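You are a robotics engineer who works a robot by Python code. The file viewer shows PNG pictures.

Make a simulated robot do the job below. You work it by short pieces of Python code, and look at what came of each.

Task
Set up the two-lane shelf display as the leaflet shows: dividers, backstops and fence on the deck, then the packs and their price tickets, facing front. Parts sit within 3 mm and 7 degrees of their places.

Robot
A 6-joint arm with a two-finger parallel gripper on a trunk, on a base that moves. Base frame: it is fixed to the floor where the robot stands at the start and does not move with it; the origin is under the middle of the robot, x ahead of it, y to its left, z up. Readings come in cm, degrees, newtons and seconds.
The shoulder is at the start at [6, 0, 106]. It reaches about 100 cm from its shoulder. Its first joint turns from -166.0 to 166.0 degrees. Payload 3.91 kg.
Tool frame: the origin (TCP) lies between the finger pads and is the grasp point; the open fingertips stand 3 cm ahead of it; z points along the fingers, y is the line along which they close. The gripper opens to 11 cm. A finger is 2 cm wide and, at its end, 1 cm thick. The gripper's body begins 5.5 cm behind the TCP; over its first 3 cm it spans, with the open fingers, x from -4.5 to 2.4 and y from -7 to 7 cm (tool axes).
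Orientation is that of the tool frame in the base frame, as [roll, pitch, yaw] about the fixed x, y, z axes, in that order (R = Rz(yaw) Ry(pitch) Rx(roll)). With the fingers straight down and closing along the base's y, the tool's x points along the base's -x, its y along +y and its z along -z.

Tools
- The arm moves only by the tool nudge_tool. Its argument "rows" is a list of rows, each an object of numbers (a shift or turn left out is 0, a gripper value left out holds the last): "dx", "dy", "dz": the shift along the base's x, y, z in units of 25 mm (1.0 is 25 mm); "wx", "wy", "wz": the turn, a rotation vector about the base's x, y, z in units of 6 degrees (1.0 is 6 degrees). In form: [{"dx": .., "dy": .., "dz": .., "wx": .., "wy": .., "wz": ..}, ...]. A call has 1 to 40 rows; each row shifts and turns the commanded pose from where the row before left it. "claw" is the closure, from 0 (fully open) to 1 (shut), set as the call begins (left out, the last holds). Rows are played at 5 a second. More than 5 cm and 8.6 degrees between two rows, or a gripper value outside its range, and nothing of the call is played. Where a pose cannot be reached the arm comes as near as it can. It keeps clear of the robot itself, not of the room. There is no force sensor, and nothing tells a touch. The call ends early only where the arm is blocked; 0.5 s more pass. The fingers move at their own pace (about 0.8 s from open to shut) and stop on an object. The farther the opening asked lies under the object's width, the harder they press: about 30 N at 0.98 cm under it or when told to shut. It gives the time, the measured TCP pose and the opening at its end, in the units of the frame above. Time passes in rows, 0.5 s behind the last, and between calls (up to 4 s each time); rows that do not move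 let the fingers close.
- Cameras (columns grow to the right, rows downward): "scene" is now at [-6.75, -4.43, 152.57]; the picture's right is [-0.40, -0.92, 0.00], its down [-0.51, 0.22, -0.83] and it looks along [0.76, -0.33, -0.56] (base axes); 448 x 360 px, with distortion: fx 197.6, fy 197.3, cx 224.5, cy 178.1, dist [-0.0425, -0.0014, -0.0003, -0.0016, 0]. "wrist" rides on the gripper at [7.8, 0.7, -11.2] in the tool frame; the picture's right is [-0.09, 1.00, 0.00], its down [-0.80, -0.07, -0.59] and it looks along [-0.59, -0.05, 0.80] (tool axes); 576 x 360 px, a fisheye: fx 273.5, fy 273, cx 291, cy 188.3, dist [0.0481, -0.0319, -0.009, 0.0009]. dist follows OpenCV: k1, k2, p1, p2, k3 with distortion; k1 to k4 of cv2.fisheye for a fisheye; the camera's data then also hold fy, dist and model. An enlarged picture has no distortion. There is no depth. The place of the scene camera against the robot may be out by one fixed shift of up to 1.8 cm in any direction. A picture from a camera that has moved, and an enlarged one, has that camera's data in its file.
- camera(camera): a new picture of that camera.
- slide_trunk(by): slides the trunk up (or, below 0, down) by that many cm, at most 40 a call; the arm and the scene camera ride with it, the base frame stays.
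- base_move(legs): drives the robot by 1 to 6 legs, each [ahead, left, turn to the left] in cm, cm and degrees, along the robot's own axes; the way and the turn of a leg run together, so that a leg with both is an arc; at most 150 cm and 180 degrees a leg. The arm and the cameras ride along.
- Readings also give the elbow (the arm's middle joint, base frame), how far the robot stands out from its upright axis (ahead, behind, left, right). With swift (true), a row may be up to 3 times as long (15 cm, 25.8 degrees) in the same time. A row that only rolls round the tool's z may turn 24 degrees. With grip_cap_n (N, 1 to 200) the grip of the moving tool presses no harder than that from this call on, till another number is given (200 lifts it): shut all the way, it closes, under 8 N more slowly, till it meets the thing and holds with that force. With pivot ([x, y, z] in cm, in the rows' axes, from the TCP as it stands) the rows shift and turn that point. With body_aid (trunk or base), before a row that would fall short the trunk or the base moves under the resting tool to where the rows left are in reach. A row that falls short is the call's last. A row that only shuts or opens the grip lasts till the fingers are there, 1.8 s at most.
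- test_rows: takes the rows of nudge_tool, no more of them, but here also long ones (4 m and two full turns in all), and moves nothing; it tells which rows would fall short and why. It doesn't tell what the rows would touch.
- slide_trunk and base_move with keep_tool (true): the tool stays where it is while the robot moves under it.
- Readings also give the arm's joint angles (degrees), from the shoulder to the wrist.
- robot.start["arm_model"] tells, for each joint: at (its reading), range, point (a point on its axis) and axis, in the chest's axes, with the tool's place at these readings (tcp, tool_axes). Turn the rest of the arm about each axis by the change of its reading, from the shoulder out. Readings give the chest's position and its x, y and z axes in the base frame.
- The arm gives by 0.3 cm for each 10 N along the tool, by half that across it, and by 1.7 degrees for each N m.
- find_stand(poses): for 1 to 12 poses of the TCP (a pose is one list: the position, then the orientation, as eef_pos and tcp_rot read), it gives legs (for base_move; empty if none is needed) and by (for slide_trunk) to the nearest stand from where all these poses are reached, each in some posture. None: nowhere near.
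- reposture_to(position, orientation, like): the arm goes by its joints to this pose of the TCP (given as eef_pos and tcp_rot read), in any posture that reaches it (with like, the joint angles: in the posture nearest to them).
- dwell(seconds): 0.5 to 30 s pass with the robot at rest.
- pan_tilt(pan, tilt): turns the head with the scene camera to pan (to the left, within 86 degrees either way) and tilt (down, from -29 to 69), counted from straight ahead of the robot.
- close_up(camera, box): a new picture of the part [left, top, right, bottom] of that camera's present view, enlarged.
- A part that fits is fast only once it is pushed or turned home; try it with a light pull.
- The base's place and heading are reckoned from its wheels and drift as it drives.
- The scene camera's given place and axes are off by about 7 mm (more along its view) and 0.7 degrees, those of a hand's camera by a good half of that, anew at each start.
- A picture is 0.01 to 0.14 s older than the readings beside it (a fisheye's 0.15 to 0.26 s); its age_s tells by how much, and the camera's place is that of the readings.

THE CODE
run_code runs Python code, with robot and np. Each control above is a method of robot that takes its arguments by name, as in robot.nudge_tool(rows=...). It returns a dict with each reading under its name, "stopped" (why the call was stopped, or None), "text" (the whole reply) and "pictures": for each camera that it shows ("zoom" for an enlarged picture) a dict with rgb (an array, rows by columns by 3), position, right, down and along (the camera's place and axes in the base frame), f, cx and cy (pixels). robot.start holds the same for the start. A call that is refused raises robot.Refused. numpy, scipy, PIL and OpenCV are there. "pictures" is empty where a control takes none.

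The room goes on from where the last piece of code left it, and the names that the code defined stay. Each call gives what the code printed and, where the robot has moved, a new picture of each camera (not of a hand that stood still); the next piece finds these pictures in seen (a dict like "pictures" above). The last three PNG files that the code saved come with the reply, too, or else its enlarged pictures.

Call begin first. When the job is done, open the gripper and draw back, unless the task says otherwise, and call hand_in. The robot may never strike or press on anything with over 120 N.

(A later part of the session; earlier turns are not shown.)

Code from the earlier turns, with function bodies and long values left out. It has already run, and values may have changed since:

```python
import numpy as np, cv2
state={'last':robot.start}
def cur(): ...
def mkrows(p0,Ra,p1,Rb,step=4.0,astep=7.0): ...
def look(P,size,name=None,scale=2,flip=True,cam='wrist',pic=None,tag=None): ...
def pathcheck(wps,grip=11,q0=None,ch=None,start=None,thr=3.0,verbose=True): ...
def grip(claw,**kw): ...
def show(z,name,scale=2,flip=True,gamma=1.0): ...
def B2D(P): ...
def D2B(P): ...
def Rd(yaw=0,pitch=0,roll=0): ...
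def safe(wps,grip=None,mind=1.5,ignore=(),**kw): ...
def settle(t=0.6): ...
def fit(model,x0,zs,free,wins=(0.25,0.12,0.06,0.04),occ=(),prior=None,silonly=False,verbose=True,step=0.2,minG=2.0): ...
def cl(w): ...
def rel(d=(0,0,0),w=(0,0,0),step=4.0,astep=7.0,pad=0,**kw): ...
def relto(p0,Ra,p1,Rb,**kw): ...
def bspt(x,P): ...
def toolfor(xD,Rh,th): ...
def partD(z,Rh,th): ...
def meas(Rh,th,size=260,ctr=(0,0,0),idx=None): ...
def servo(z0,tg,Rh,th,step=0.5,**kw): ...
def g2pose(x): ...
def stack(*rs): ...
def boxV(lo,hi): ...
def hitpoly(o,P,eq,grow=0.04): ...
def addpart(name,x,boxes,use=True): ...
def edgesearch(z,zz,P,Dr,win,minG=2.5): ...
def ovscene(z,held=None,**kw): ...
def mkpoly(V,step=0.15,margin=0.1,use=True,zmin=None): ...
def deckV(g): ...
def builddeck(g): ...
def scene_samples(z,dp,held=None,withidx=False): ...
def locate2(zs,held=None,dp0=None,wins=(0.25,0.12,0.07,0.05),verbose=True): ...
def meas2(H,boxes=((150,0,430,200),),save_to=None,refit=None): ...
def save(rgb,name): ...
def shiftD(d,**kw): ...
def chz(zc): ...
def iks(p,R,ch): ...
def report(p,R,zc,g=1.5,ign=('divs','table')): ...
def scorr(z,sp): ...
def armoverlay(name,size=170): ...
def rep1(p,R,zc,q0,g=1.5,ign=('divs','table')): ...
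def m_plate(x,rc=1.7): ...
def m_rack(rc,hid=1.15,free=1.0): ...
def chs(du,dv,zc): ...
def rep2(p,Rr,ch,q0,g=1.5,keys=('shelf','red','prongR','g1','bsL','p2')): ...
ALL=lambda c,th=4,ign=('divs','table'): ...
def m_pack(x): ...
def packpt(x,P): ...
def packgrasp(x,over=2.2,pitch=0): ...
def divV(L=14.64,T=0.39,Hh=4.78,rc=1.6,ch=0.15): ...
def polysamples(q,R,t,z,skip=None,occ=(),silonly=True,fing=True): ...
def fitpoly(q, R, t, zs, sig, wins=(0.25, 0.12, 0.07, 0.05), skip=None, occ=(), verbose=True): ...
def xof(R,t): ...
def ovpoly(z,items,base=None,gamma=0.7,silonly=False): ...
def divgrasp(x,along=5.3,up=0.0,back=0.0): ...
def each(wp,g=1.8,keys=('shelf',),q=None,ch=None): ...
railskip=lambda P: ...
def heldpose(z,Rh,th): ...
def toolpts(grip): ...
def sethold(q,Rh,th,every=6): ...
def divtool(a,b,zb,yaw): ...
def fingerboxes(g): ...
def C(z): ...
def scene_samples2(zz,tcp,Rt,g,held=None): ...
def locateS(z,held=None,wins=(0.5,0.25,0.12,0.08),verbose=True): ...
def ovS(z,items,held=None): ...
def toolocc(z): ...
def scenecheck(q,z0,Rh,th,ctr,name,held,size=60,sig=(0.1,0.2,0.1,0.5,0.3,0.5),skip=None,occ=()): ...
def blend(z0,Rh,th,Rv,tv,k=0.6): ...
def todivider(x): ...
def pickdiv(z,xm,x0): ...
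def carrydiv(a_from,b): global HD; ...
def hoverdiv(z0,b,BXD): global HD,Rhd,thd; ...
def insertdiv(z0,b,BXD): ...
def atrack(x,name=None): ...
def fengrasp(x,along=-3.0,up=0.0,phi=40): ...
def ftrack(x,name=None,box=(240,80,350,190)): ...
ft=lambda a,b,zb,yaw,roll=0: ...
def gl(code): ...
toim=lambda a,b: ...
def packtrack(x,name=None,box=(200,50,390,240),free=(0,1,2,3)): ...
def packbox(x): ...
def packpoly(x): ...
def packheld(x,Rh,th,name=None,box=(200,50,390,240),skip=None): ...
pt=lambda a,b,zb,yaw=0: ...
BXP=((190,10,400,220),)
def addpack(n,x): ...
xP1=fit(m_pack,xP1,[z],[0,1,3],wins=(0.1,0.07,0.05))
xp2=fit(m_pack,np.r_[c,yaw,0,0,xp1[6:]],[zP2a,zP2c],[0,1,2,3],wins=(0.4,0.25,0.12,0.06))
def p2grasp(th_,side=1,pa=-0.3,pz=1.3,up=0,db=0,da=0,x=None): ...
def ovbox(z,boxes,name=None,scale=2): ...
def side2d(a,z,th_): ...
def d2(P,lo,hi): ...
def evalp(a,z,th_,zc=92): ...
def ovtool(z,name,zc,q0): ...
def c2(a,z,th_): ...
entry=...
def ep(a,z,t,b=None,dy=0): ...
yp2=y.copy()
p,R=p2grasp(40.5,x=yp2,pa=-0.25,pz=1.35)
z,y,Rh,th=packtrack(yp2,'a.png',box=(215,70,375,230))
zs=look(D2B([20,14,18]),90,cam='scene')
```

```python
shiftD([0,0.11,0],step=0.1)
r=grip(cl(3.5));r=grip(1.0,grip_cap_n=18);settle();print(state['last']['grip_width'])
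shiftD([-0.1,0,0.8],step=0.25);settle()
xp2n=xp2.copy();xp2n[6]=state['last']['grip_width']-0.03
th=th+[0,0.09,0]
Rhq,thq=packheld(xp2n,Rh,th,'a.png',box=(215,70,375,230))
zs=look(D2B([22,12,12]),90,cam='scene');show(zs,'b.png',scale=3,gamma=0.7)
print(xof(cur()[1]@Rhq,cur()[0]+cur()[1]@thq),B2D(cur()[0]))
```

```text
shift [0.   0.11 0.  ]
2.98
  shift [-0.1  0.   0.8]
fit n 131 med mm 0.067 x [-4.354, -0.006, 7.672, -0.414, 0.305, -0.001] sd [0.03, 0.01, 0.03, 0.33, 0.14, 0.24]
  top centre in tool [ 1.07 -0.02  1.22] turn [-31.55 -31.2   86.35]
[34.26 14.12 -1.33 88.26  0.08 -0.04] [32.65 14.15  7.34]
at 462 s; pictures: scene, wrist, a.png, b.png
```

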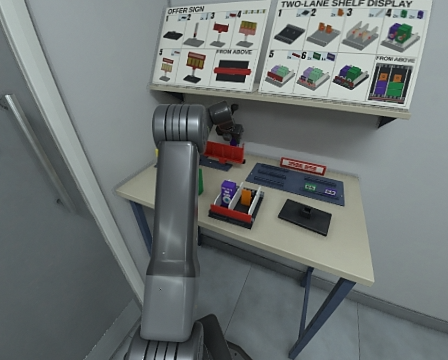

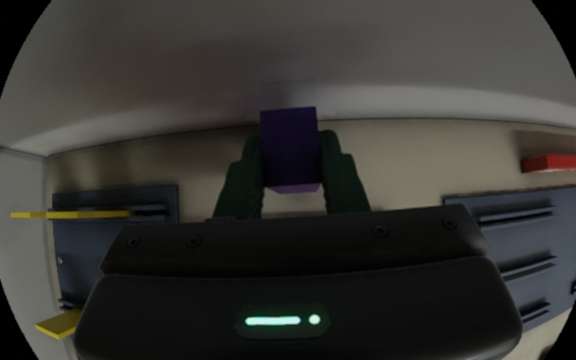

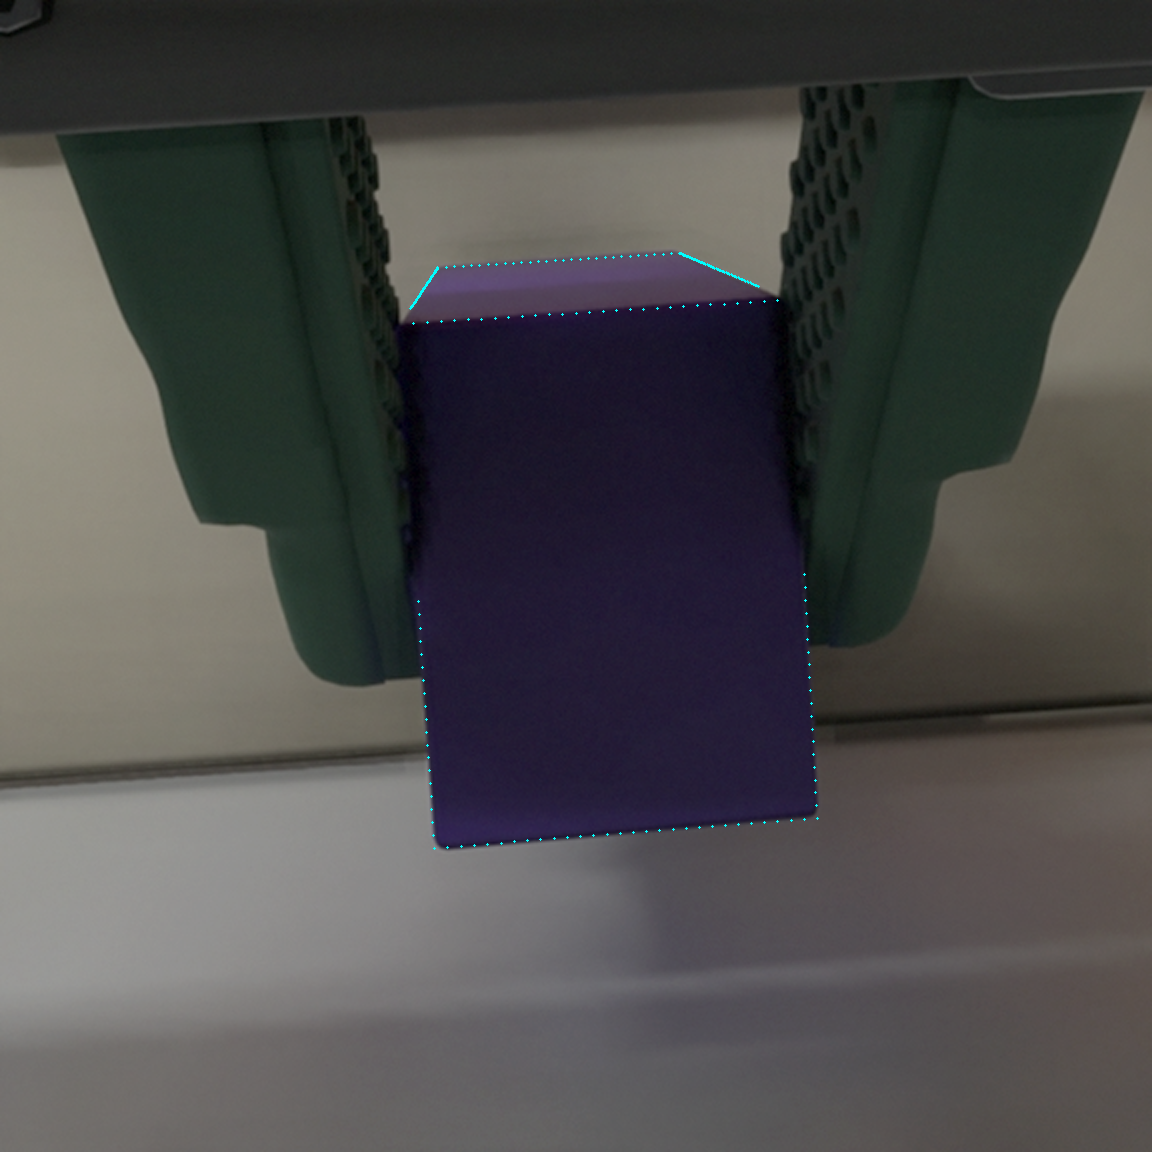

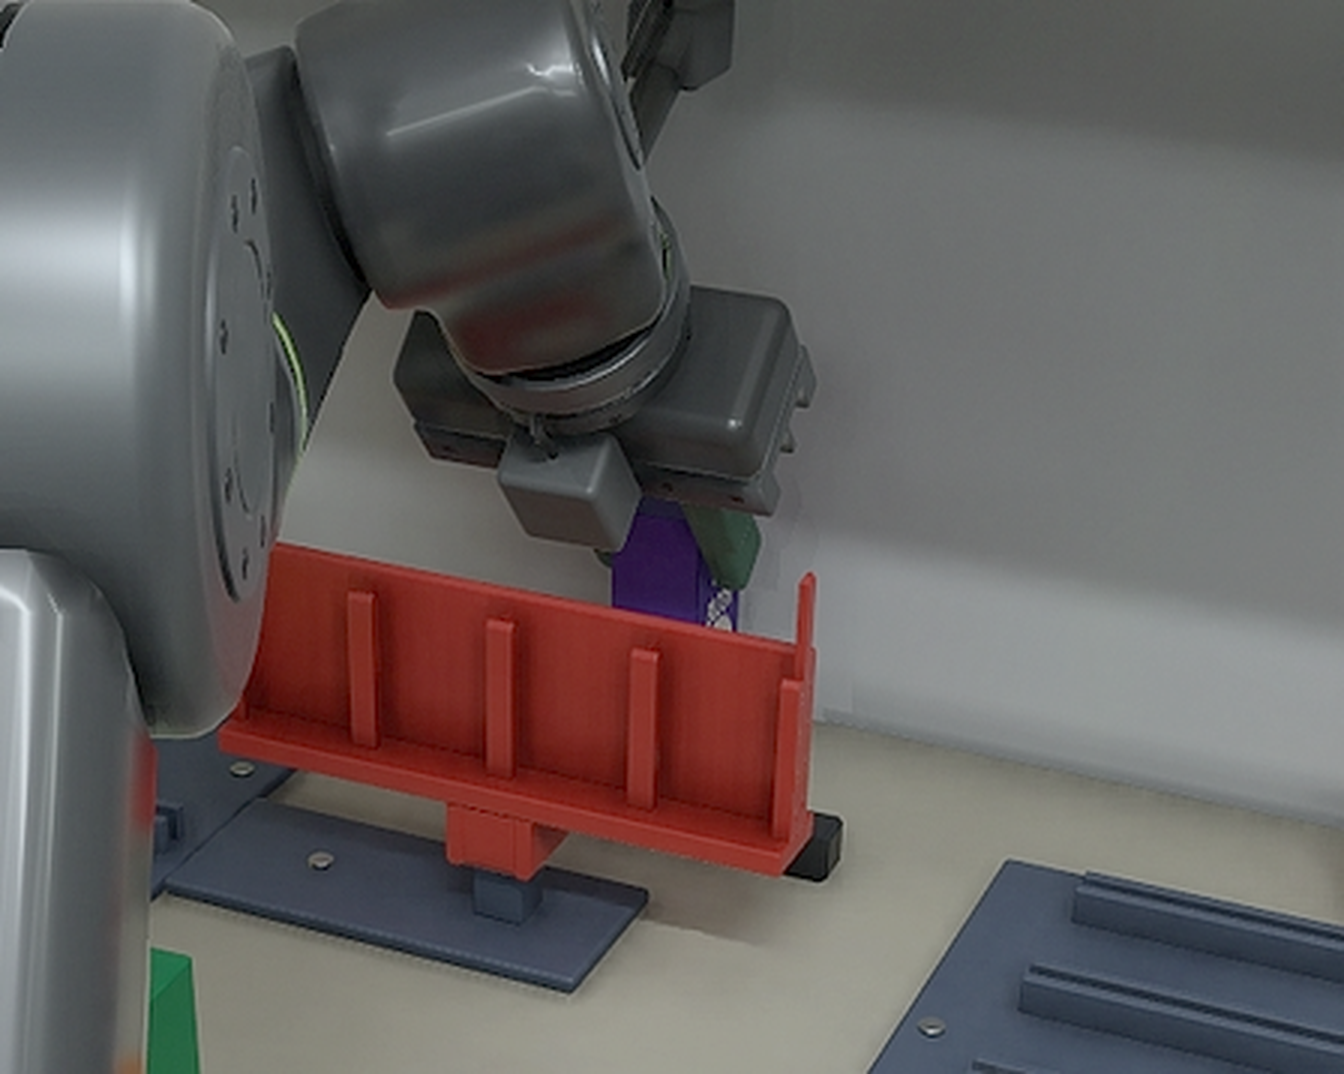

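```python
PQ=packpoly(xp2n);sethold(PQ,Rhq,thq,every=3);YW=178.4
r=safe([ep(32.6,7.5,40.3,9)],mind=0.6,step=0.7);settle()
zs=look(D2B([22,7,12]),50,cam='scene');show(zs,'a.png',scale=2,gamma=0.7)
r=safe([ep(32.5,7.5,40.3,5)],mind=0.6,step=0.5);settle()
zs=look(D2B([22,7,12]),50,cam='scene');show(zs,'b.png',scale=2,gamma=0.7)
```

```text
q end [  30.84   48.57    0.     48.25  -15.78   45.22 -155.36] {'shelf': (1.3, 'L5'), 'wall': (1.0, 'T[-2.6, -1.5, 8.7]'), 'table': (0.7, 'T[-5.9, -0.9, 6.4]'), 'prongR': (2.1, 'T[-4.4, 1.4, -9.4]')}
t 464.4 pos [89.97, -42.29, 97.61] rot [-179.7, -40.5, -48.6] grip 2.98 J [30.8, 48.4, 0.0, 48.7, -16.1, 44.8, -154.7] stopped None
q end [  34.21   47.5     0.     49.7   -13.01   44.02 -159.84] {'shelf': (1.3, 'L5'), 'wall': (1.0, 'T[-2.6, -1.5, 8.7]'), 'table': (0.8, 'T[-5.9, 1.4, 6.4]'), 'prongR': (1.3, 'T[-4.4, 1.4, -9.4]')}
t 467.2 pos [87.03, -45.02, 97.54] rot [179.9, -40.4, -48.0] grip 2.98 J [34.2, 47.5, 0.0, 49.6, -13.2, 44.0, -159.8] stopped None
at 468 s; pictures: scene, wrist, a.png, b.png
```

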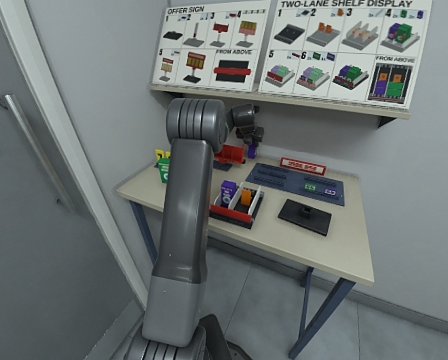

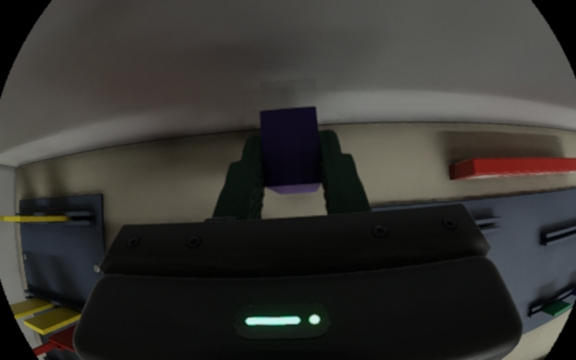

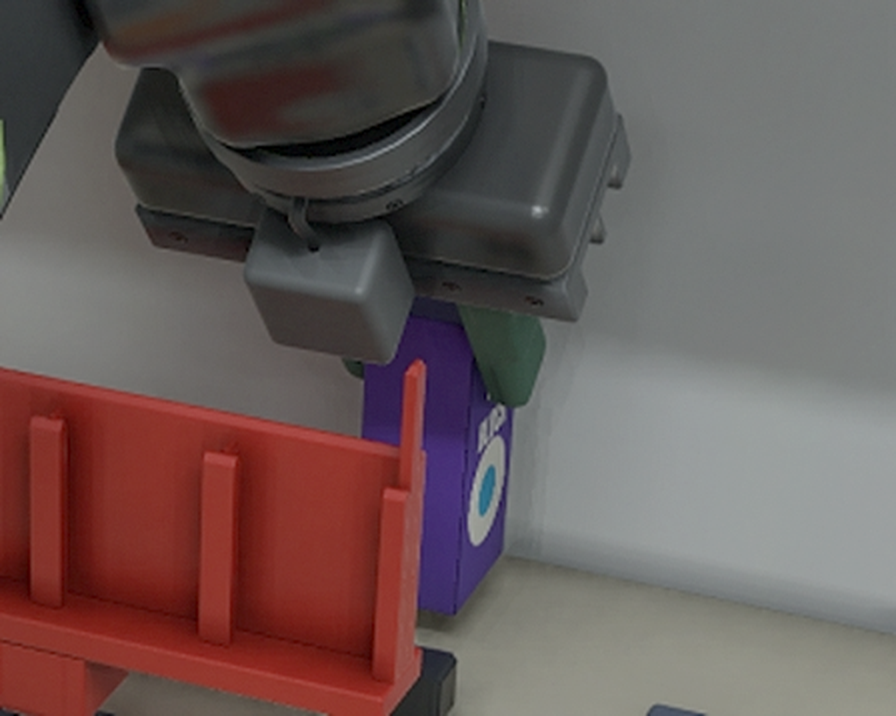

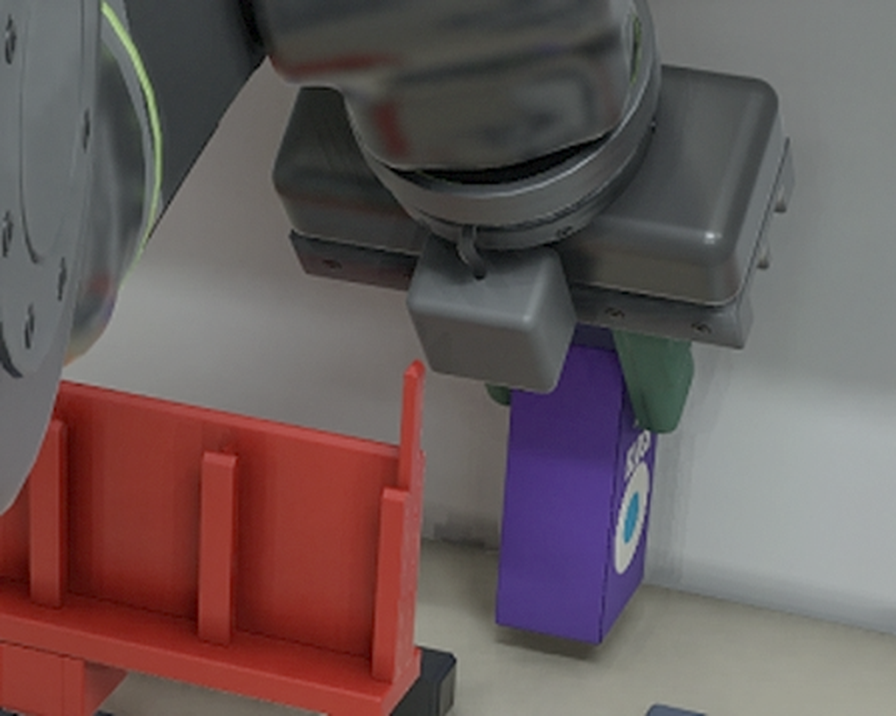

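```python
ex=[ep(32.3,7.5,40.5,-1.5,-2),ep(31.2,7.7,44,-5,-12),ep(30,9.7,53,-6,-16),ep(22,10,50,-5,-18),ep(14,10.8,47,-4,-22),ep(9,17.8,41,-3,-35)]
r=safe(ex,mind=0.6,step=1.2,astep=2.5)
r=robot.slide_trunk(by=102-state['last']['chest position'][2],keep_tool=True);state['last']=r;print(r['chest position'],r['joint angles'],r['stopped'])
qt=lambda a,b,zb,yaw=0: toolfor([a,b,zb,yaw,0,0],Rhq,thq)
wp=[qt(2,5,9.3,20),qt(-7,13,9.3,0),qt(-7,13,-1.2,0)]
pathcheck(wp,grip=3)
p,R=cur();rows=[]
for w_ in wp: rows+=mkrows(p,R,w_[0],w_[1],4.5,8);p,R=w_
print(len(rows),robot.test_rows(rows=rows)['text'])
```

```text
q end [  30.26   16.68    0.     84.28  -38.24   57.82 -112.29] {'shelf': (1.4, 'L5'), 'wall': (0.9, 'T[-2.6, -1.5, 8.7]'), 'table': (0.7, 'T[-5.9, -0.9, 6.4]'), 'prongR': (1.6, 'T[-4.4, -1.4, -9.4]'), 'rails': (1.6, 'T[-5.9, 1.4, 6.4]')}
t 469.5 pos [82.01, -49.11, 97.55] rot [179.9, -40.2, -49.7] grip 2.98 J [39.5, 46.3, 0.0, 51.0, -9.8, 43.3, -165.1] stopped None
t 471.0 pos [78.94, -51.08, 97.78] rot [179.8, -44.0, -60.1] grip 2.98 J [40.5, 44.8, 0.0, 57.3, -23.1, 37.7, -146.9] stopped None
t 472.3 pos [77.15, -50.8, 99.73] rot [-179.9, -53.4, -64.2] grip 2.98 J [41.1, 41.0, 0.0, 68.2, -44.7, 26.6, -124.1] stopped None
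t 474.2 pos [72.41, -44.23, 100.0] rot [-179.7, -49.8, -66.4] grip 2.98 J [39.1, 31.8, 0.0, 81.3, -46.8, 28.5, -118.3] stopped None
t 476.2 pos [67.6, -37.81, 100.91] rot [179.9, -46.8, -70.0] grip 2.98 J [35.8, 22.6, 0.0, 92.1, -48.2, 33.7, -112.0] stopped None
t 478.2 pos [65.15, -33.43, 107.76] rot [179.9, -41.3, -83.0] grip 2.98 J [30.1, 16.8, 0.0, 84.4, -38.7, 57.5, -111.9] stopped None
[22.96, 5.8, 101.59] [31.8, 23.9, 0.0, 99.8, -52.6, 40.5, -92.0] None
q end [  0.83  37.26   0.    94.95 -27.44  79.9  -31.85] {'table': (0.7, 'T[-2.8, -0.9, 9.0]'), 'g1': (2.2, 'T[-2.4, -6.2, -5.6]'), 'P1': (2.2, 'T[-5.2, 1.5, 6.9]')}
11 every row is in reach
at 481 s; pictures: scene, wrist
```

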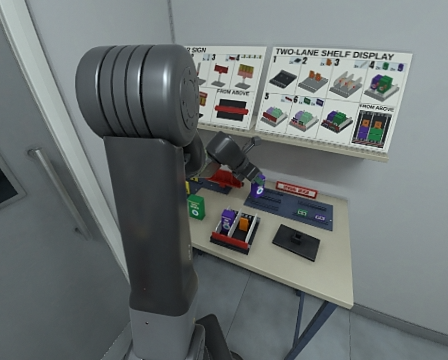

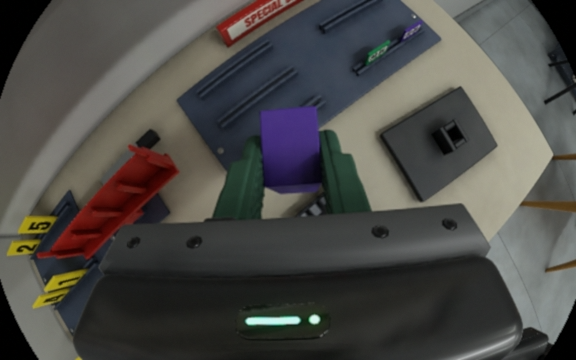

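```python
r=safe(wp,mind=0.5,step=2.5,astep=6);settle()
Rhq,thq=packheld(xp2n,Rhq,thq,'a.png',box=(215,70,375,230));HQ=(packbox(xp2n),Rhq,thq)
z0,x=meas2(HQ,((130,0,330,200),),save_to='b.png')
print(xof(cur()[1]@Rhq,cur()[0]+cur()[1]@thq))
```

```text
q end [  0.83  37.26   0.    94.95 -27.44  79.9  -31.85] {'table': (0.7, 'T[-2.8, -0.9, 9.0]'), 'g1': (2.2, 'T[-2.4, -6.2, -5.6]'), 'P1': (2.2, 'T[-5.2, 1.5, 6.9]')}
t 482.5 pos [66.73, -21.44, 107.97] rot [-179.6, -40.2, -116.5] grip 2.98 J [13.3, 26.9, 0.0, 92.8, -40.5, 75.2, -60.8] stopped None
t 483.9 pos [66.7, -9.63, 107.98] rot [-179.8, -40.0, -135.8] grip 2.98 J [0.7, 28.4, 0.0, 88.5, -27.2, 93.3, -39.0] stopped None
t 485.4 pos [66.63, -9.77, 97.51] rot [-179.9, -40.1, -136.3] grip 2.98 J [0.9, 37.1, 0.0, 95.1, -27.4, 79.9, -31.8] stopped None
fit n 130 med mm 0.035 x [-4.323, -0.018, 7.616, -0.003, -0.077, 0.173] sd [0.02, 0.01, 0.03, 0.29, 0.12, 0.22]
  top centre in tool [ 1.11 -0.01  1.17] turn [-31.58 -31.31  86.5 ]
locate2 n 719 med mm 0.18 dp [ 0.06 -0.06  0.16] [ 0.04 -0.15 -0.05]
  part at [-6.9  13.08 -0.95 -0.28 -0.1   0.19]
[-6.98 12.96 -1.11 -0.31 -0.1   0.04]
at 486 s; pictures: scene, wrist, a.png, b.png
```

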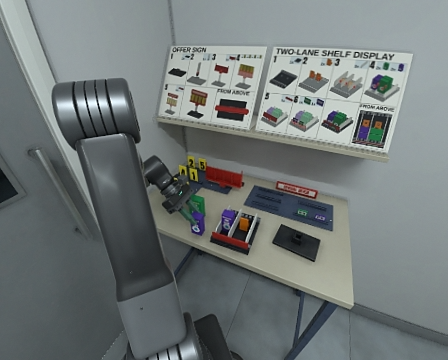

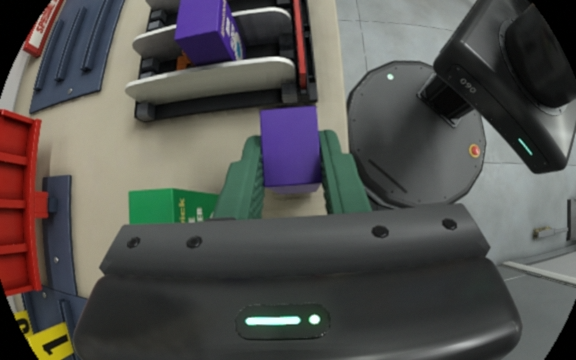

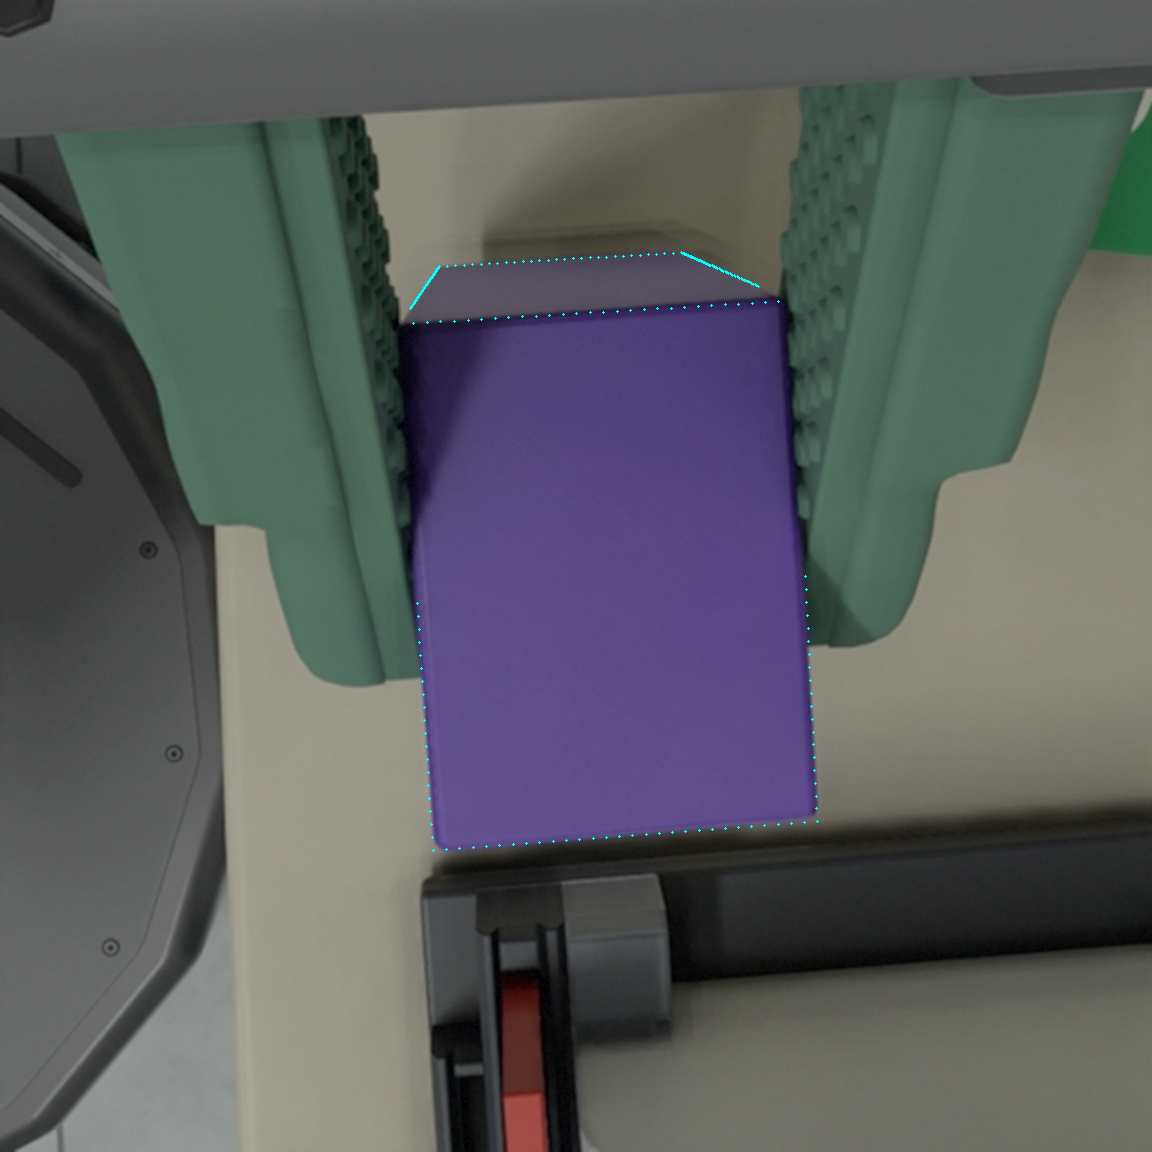

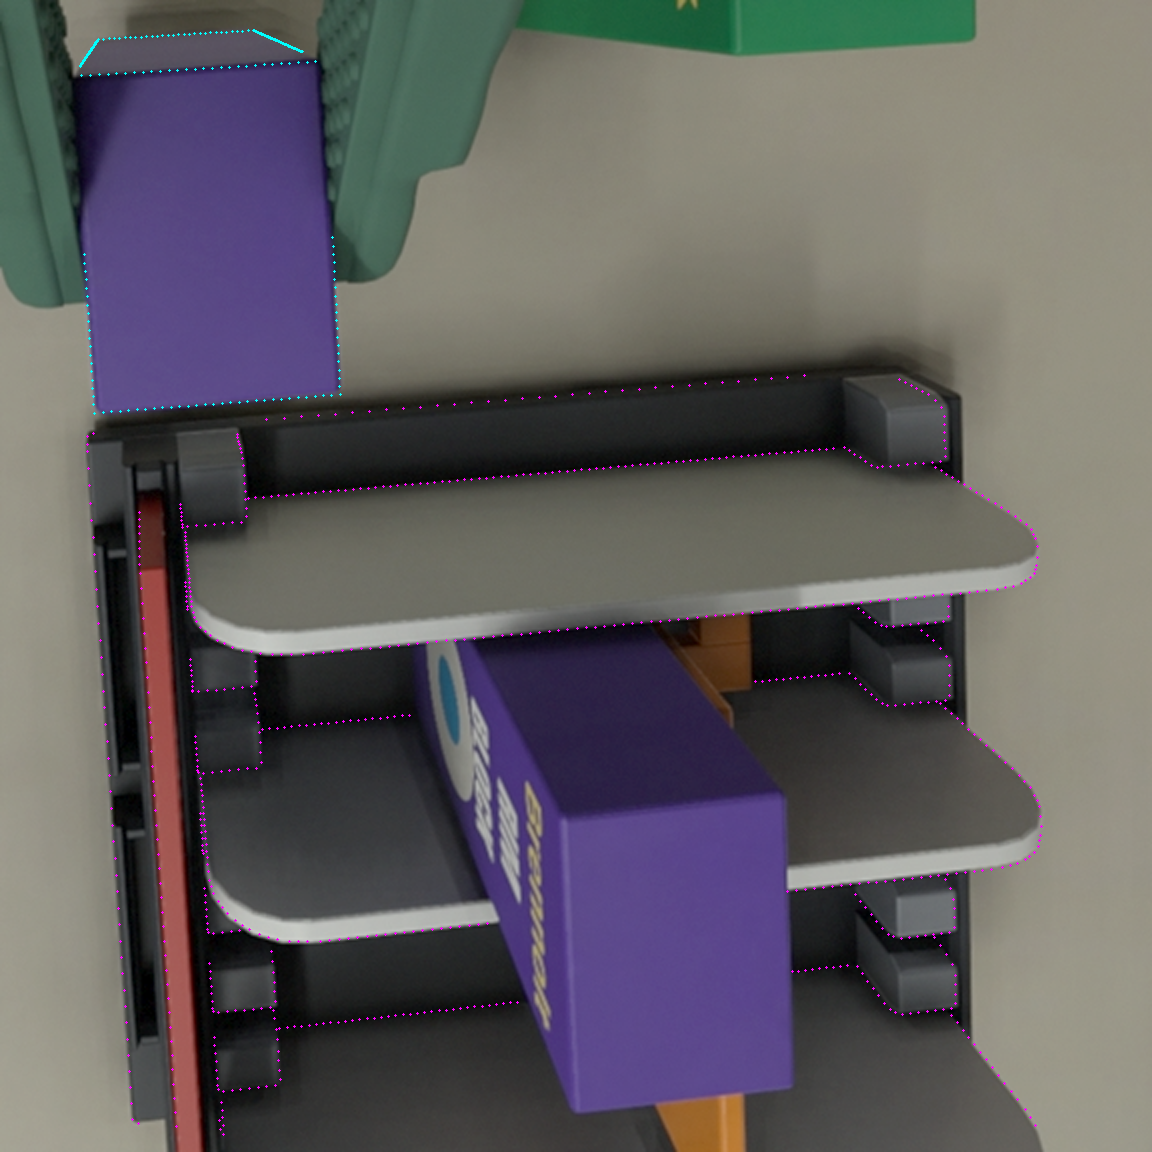

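```python
xP1b=fit(m_pack,np.r_[xP1[:6],2.95,xP1[7:]],[z0],[0,1,3,6],wins=(0.15,0.1,0.05),occ=())
shiftD([0,0,-1.72-x[2]],step=0.2);z0,x=meas2(HQ,((130,0,330,200),))
shiftD([0,0,-2.02-x[2]],step=0.1);z0,x=meas2(HQ,((130,0,330,200),))
zs=look(D2B([-7,13,2]),40,'a.png',cam='scene')
```

```text
fit n 154 med mm 0.079 x [-1.386, 3.169, -1.28, -0.259, 0.0, 0.0, 2.959, 4.021, 8.428] sd [0.0, 0.01, 0.14, 0.01]
  shift [ 0.    0.   -0.77]
locate2 n 710 med mm 0.175 dp [-0.12  0.03  0.12] [ 0.07 -0.1  -0.08]
  part at [-6.87 13.09 -1.7  -0.3  -0.12  0.19]
  shift [ 0.    0.   -0.32]
locate2 n 691 med mm 0.17 dp [-0.03  0.01  0.28] [ 0.07 -0.18 -0.05]
  part at [-6.85 13.09 -1.93 -0.28 -0.13  0.1 ]
at 490 s; pictures: scene, wrist, a.png
```

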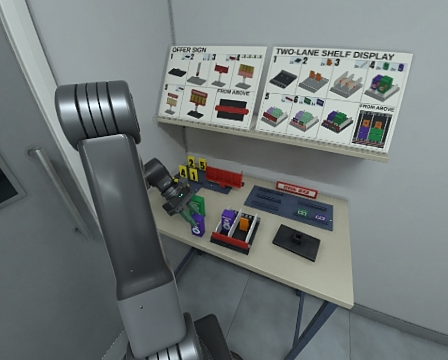

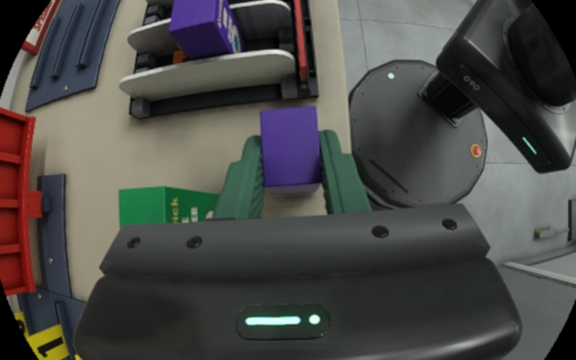

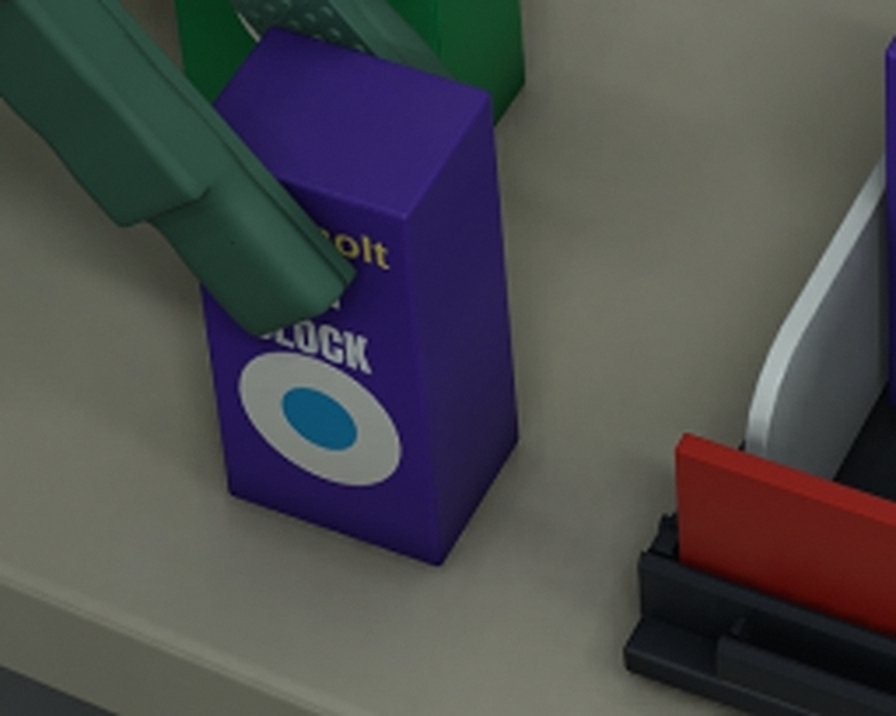

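```python
r=grip(cl(4.8));sethold(None,None,None)
shiftD([0,0.5,5.5],step=1.0)
xP1=xP1b.copy();addpack('P1',xP1)
xq=np.r_[x[0],x[1],-1.97,x[3],0,0,2.96,4.02,8.43]
r=grip(cl(5.8))
p,R=packgrasp(xq,over=-2.5)
r=safe([(D2B([-7,13,14.5]),Rd(60,-20)),(D2B([-6.9,13.1,14]),R),(p,R)],mind=1.5);settle()
z,y,Rh,th=packtrack(xq,'a.png',box=(190,30,400,240))
```

```text
shift [0.  0.5 5.5]
q end [15.3  20.48  0.   97.2   0.02 62.31 31.55] {}
t 495.6 pos [65.51, -10.78, 104.4] rot [-179.8, -20.2, -166.9] grip 5.76 J [11.1, 26.2, 0.0, 88.5, -8.3, 83.8, -21.9] stopped None
t 498.0 pos [65.74, -10.91, 104.15] rot [-179.7, 0.0, 133.4] grip 5.76 J [15.1, 18.9, 0.0, 95.5, -0.2, 65.8, 31.6] stopped None
t 498.7 pos [65.72, -10.89, 101.87] rot [179.6, 0.3, 133.4] grip 5.76 J [15.4, 20.3, 0.0, 97.5, 0.3, 61.8, 31.1] stopped None
fit n 168 med mm 0.074 x [-6.817, 13.092, -2.077, 0.739, 0.0, 0.0, 2.96, 4.02, 8.43] sd [0.01, 0.01, 0.03, 0.27]
  top centre in tool [ 0.06 -0.    5.7 ] turn [ 0.43  0.3  -0.78]
at 499 s; pictures: scene, wrist, a.png
```

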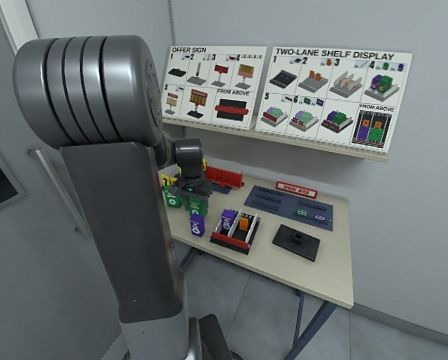

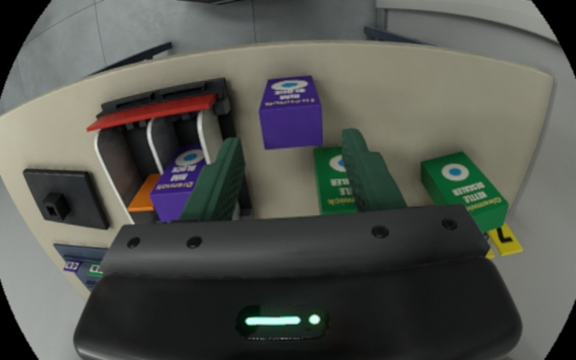

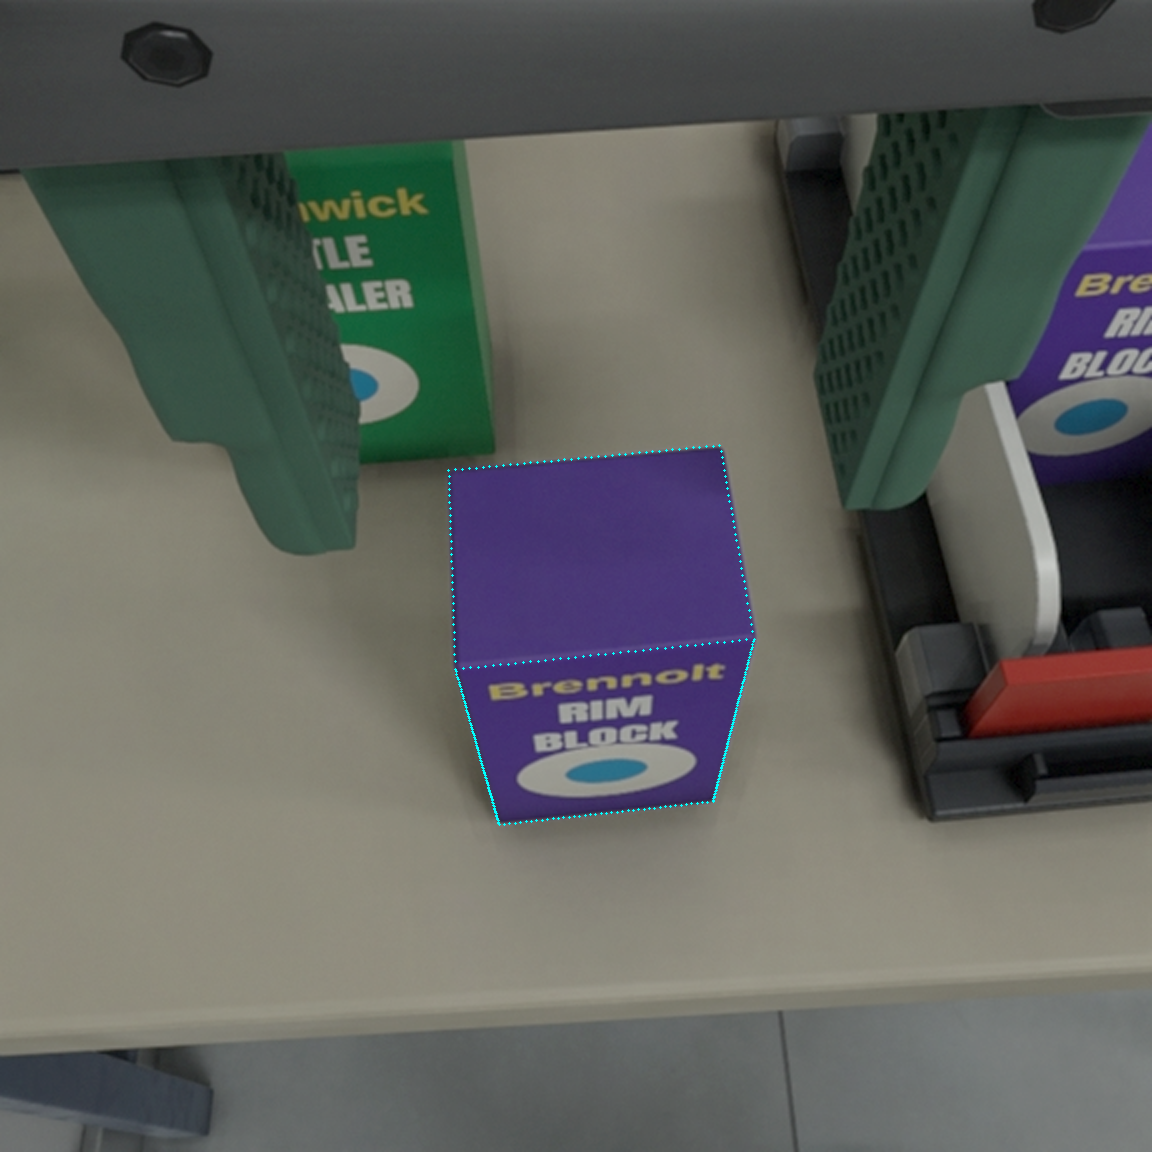

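```python
xq=y.copy();p,R=packgrasp(xq,over=2.8);pathcheck([(p,R)],grip=5.8)
relto(C(z)['tcp'],C(z)['R'],p,R,step=1.2);settle()
z,y,Rh,th=packtrack(xq)
e=(Rh@[0,0,y[8]]+th)[1];assert abs(e)<0.25
if abs(e)>0.08: rel(C(z)['R'][:,1]*e*0.8);settle();z,y,Rh,th=packtrack(xq)
r=grip(cl(4.5));r=grip(1.0,grip_cap_n=18);settle();print(state['last']['grip_width'])
shiftD([0,0,2.5],step=0.6);settle()
Rhp,thp=packheld(xq,Rh,th)
PP=packpoly(xq);sethold(PP,Rhp,thp,every=3);HP=(packbox(xq),Rhp,thp)
wp=[pt(-6.5,13,4.8),pt(-5.3,3.19,4.8),pt(-5.2,3.19,4.0)]
r=safe(wp,mind=0.4,step=2.0)
Rhp,thp=packheld(xq,Rhp,thp);HP=(packbox(xq),Rhp,thp)
z0,x=meas2(HP,BXP,save_to='a.png')
```

```text
q end [ 15.26  25.6    0.   101.02  -0.01  53.4   30.59] {'dL': (2.9, 'T[1.0, -3.9, 3.0]'), 'fence': (2.8, 'T[1.0, -3.9, 3.0]')}
  move D [-0.03  0.04 -5.5 ] turn D [-0.44  0.29  0.78]
fit n 143 med mm 0.033 x [-6.853, 13.07, -2.077, 0.575, 0.0, 0.0, 2.96, 4.02, 8.43] sd [0.01, 0.0, 0.02, 0.25]
  top centre in tool [-0.06 -0.    0.06] turn [-0.38 -0.23 -0.11]
4.03
  shift [0.  0.  2.5]
fit n 128 med mm 0.044 x [-0.052, 0.05, 8.422, -0.08, 0.157, -0.125] sd [0.01, 0.01, 0.04, 0.12, 0.1, 0.3]
  top centre in tool [-0.04 -0.02 -0.01] turn [-0.46 -0.07 -0.23]
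q end [29.11 19.02  0.   98.36 -0.48 62.82 17.93] {'dL': (0.5, 'T[-0.9, 2.1, 8.4]'), 'dM': (0.5, 'T[-0.9, -2.0, 8.4]'), 'fence': (1.6, 'T[1.4, 2.0, 8.4]'), 'P1': (0.8, 'T[-1.5, -2.0, 8.1]')}
t 508.4 pos [65.89, -11.22, 103.32] rot [-179.7, -0.5, 133.6] grip 4.03 J [15.6, 19.9, 0.0, 95.5, -0.1, 65.1, 31.1] stopped None
t 510.5 pos [59.7, -18.86, 103.17] rot [-179.6, 0.1, 133.0] grip 4.03 J [29.0, 18.1, 0.0, 98.0, -0.5, 63.8, 18.3] stopped None
t 511.0 pos [59.47, -18.77, 102.47] rot [-179.6, 0.1, 133.5] grip 4.03 J [29.1, 18.7, 0.0, 98.7, -0.4, 62.5, 17.6] stopped None
fit n 135 med mm 0.049 x [-0.077, 0.023, 8.551, 0.13, -0.334, 0.262] sd [0.01, 0.01, 0.03, 0.11, 0.1, 0.31]
  top centre in tool [-0.02 -0.03  0.12] turn [-0.33 -0.4   0.03]
locate2 n 481 med mm 0.112 dp [-0.09  0.   -0.04] [ 0.1  -0.02 -0.06]
  part at [-5.21  3.14  3.91 -0.06 -0.49 -0.02]
at 512 s; pictures: scene, wrist, a.png
```

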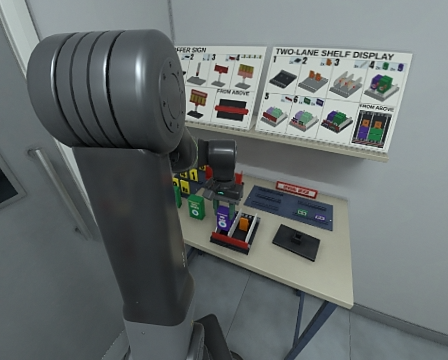

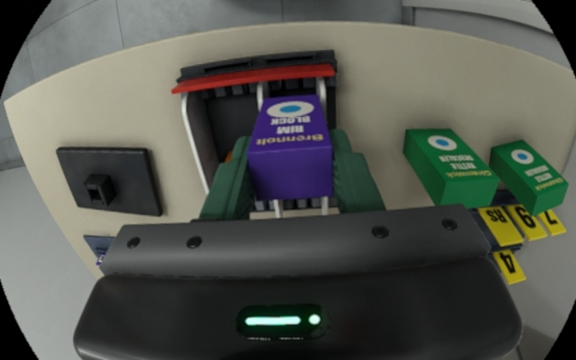

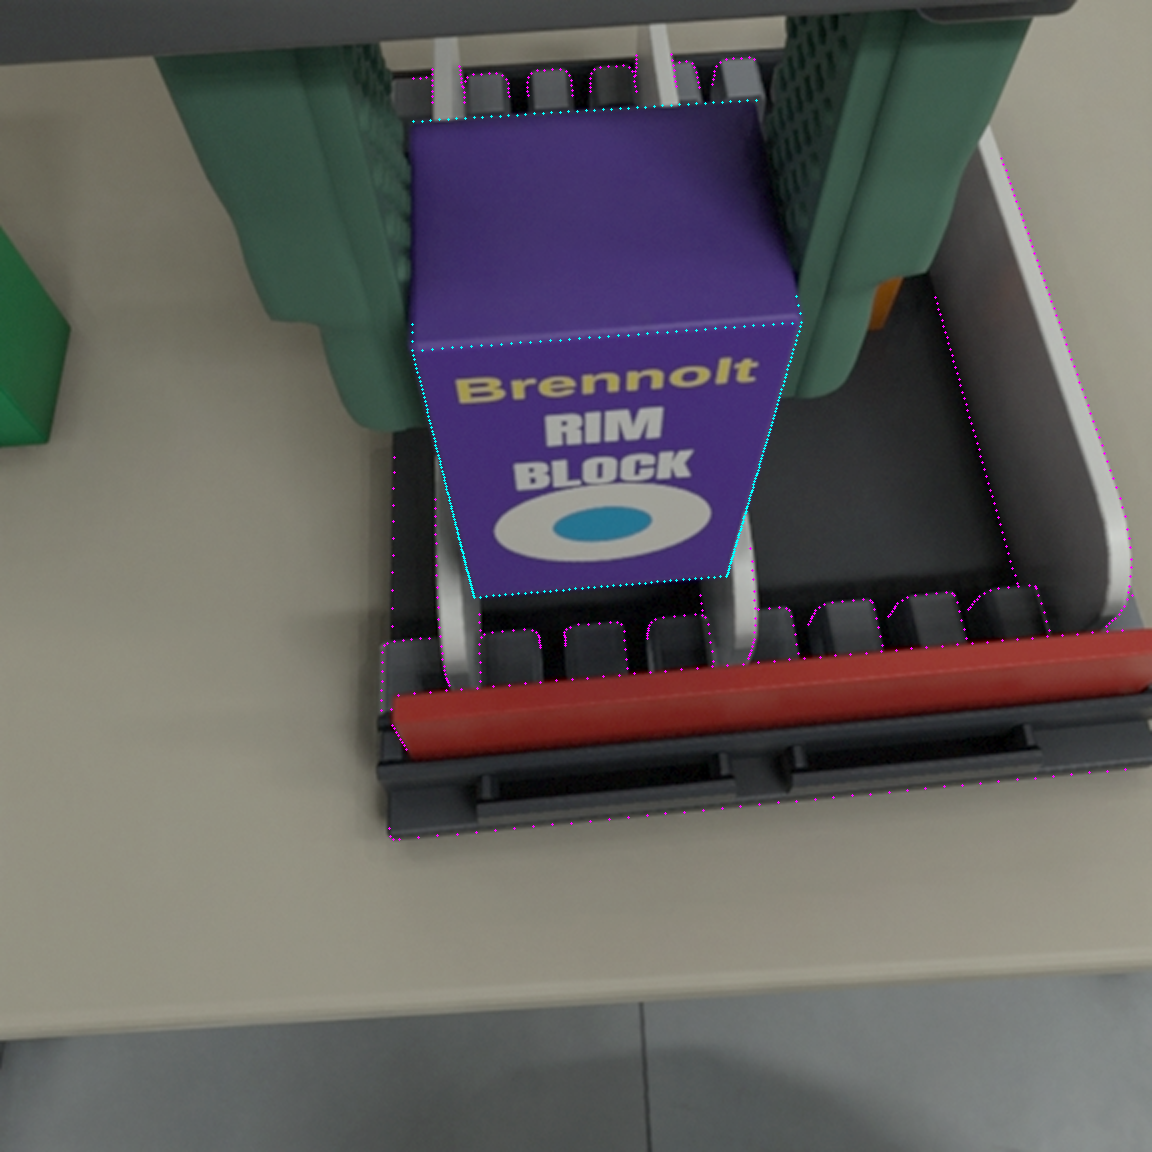

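```python
def intolane(z0,xq,a_in,a_t,b_t,ztop=3.7):
    global Rhp,thp,HP
    servo(z0,[a_in,b_t,ztop,0,0,0],Rhp,thp,step=0.3);z0,x=meas2(HP,BXP)
    if abs(x[1]-b_t)>0.08: shiftD([0,(b_t-x[1])*0.8,0],step=0.2);z0,x=meas2(HP,BXP)
    assert abs(x[1]-b_t)<0.1
    shiftD([0,(b_t-x[1])*0.7,2.8-x[2]],step=0.2);z0,x=meas2(HP,BXP)
    assert x[2]<3.0 and abs(x[1]-b_t)<0.13
    shiftD([(a_t-0.2-x[0]),(b_t-x[1])*0.7,0.6-x[2]],step=0.3);settle()
    Rhp,thp=packheld(xq,Rhp,thp,box=PBOX);HP=(packbox(xq),Rhp,thp);z0,x=meas2(HP,BXP)
    servo(z0,[a_t,b_t,0.35,0,0,0],Rhp,thp,step=0.15)
    return meas2(HP,BXP,save_to='a.png')
PBOX=(200,50,390,240)
z0,x=intolane(z0,xq,-5.05,-4.52,3.19)
zs,Rv,tv=scenecheck(PP,z0,Rhp,thp,[-3,1,3.5],'b.png',HP,size=55,sig=(0.2,0.1,0.2,0.5,1.0,0.5),skip=lambda P:P[:,2]<3)
```

```text
move D [ 0.23  0.04 -0.21] turn D [0.02 0.49 0.06]
locate2 n 484 med mm 0.105 dp [ 0.02  0.02 -0.1 ] [ 0.09 -0.02  0.  ]
  part at [-5.11  3.19  3.72 -0.05  0.04 -0.15]
  shift [ 0.   -0.   -0.92]
locate2 n 423 med mm 0.097 dp [-0.08 -0.02  0.09] [ 0.07  0.01 -0.06]
  part at [-5.11  3.2   2.85 -0.07  0.01 -0.18]
  shift [ 0.39 -0.   -2.25]
fit n 125 med mm 0.076 x [-0.019, 0.043, 8.391, -0.124, 0.445, -0.201] sd [0.01, 0.02, 0.04, 0.16, 0.1, 0.31]
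  top centre in tool [-0.03 -0.02 -0.04] turn [-0.46  0.04 -0.17]
locate2 n 329 med mm 0.157 dp [-0.04  0.01 -0.02] [ 0.03 -0.    0.05]
  part at [-4.77  3.17  0.77  0.11  0.47  0.04]
  move D [ 0.18  0.03 -0.42] turn D [-0.04 -0.47 -0.11]
locate2 n 346 med mm 0.152 dp [-0.15  0.02  0.  ] [ 0.09  0.07 -0.06]
  part at [-4.51  3.15  0.35  0.12  0.45 -0.1 ]
locateS n 540 med mm 0.112 [ 0.05 -0.76 -0.84] [-0.13  0.49 -0.59]
fitpoly n 31 med mm 0.059 corr [-0.09  0.   -0.08 -0.12 -0.4   0.09] sd [0.12 0.06 0.13 0.32 0.7  0.46]
  scene says [-4.59  3.15  0.27  0.21  0.04 -0.21]
at 519 s; pictures: scene, wrist, a.png, b.png
```

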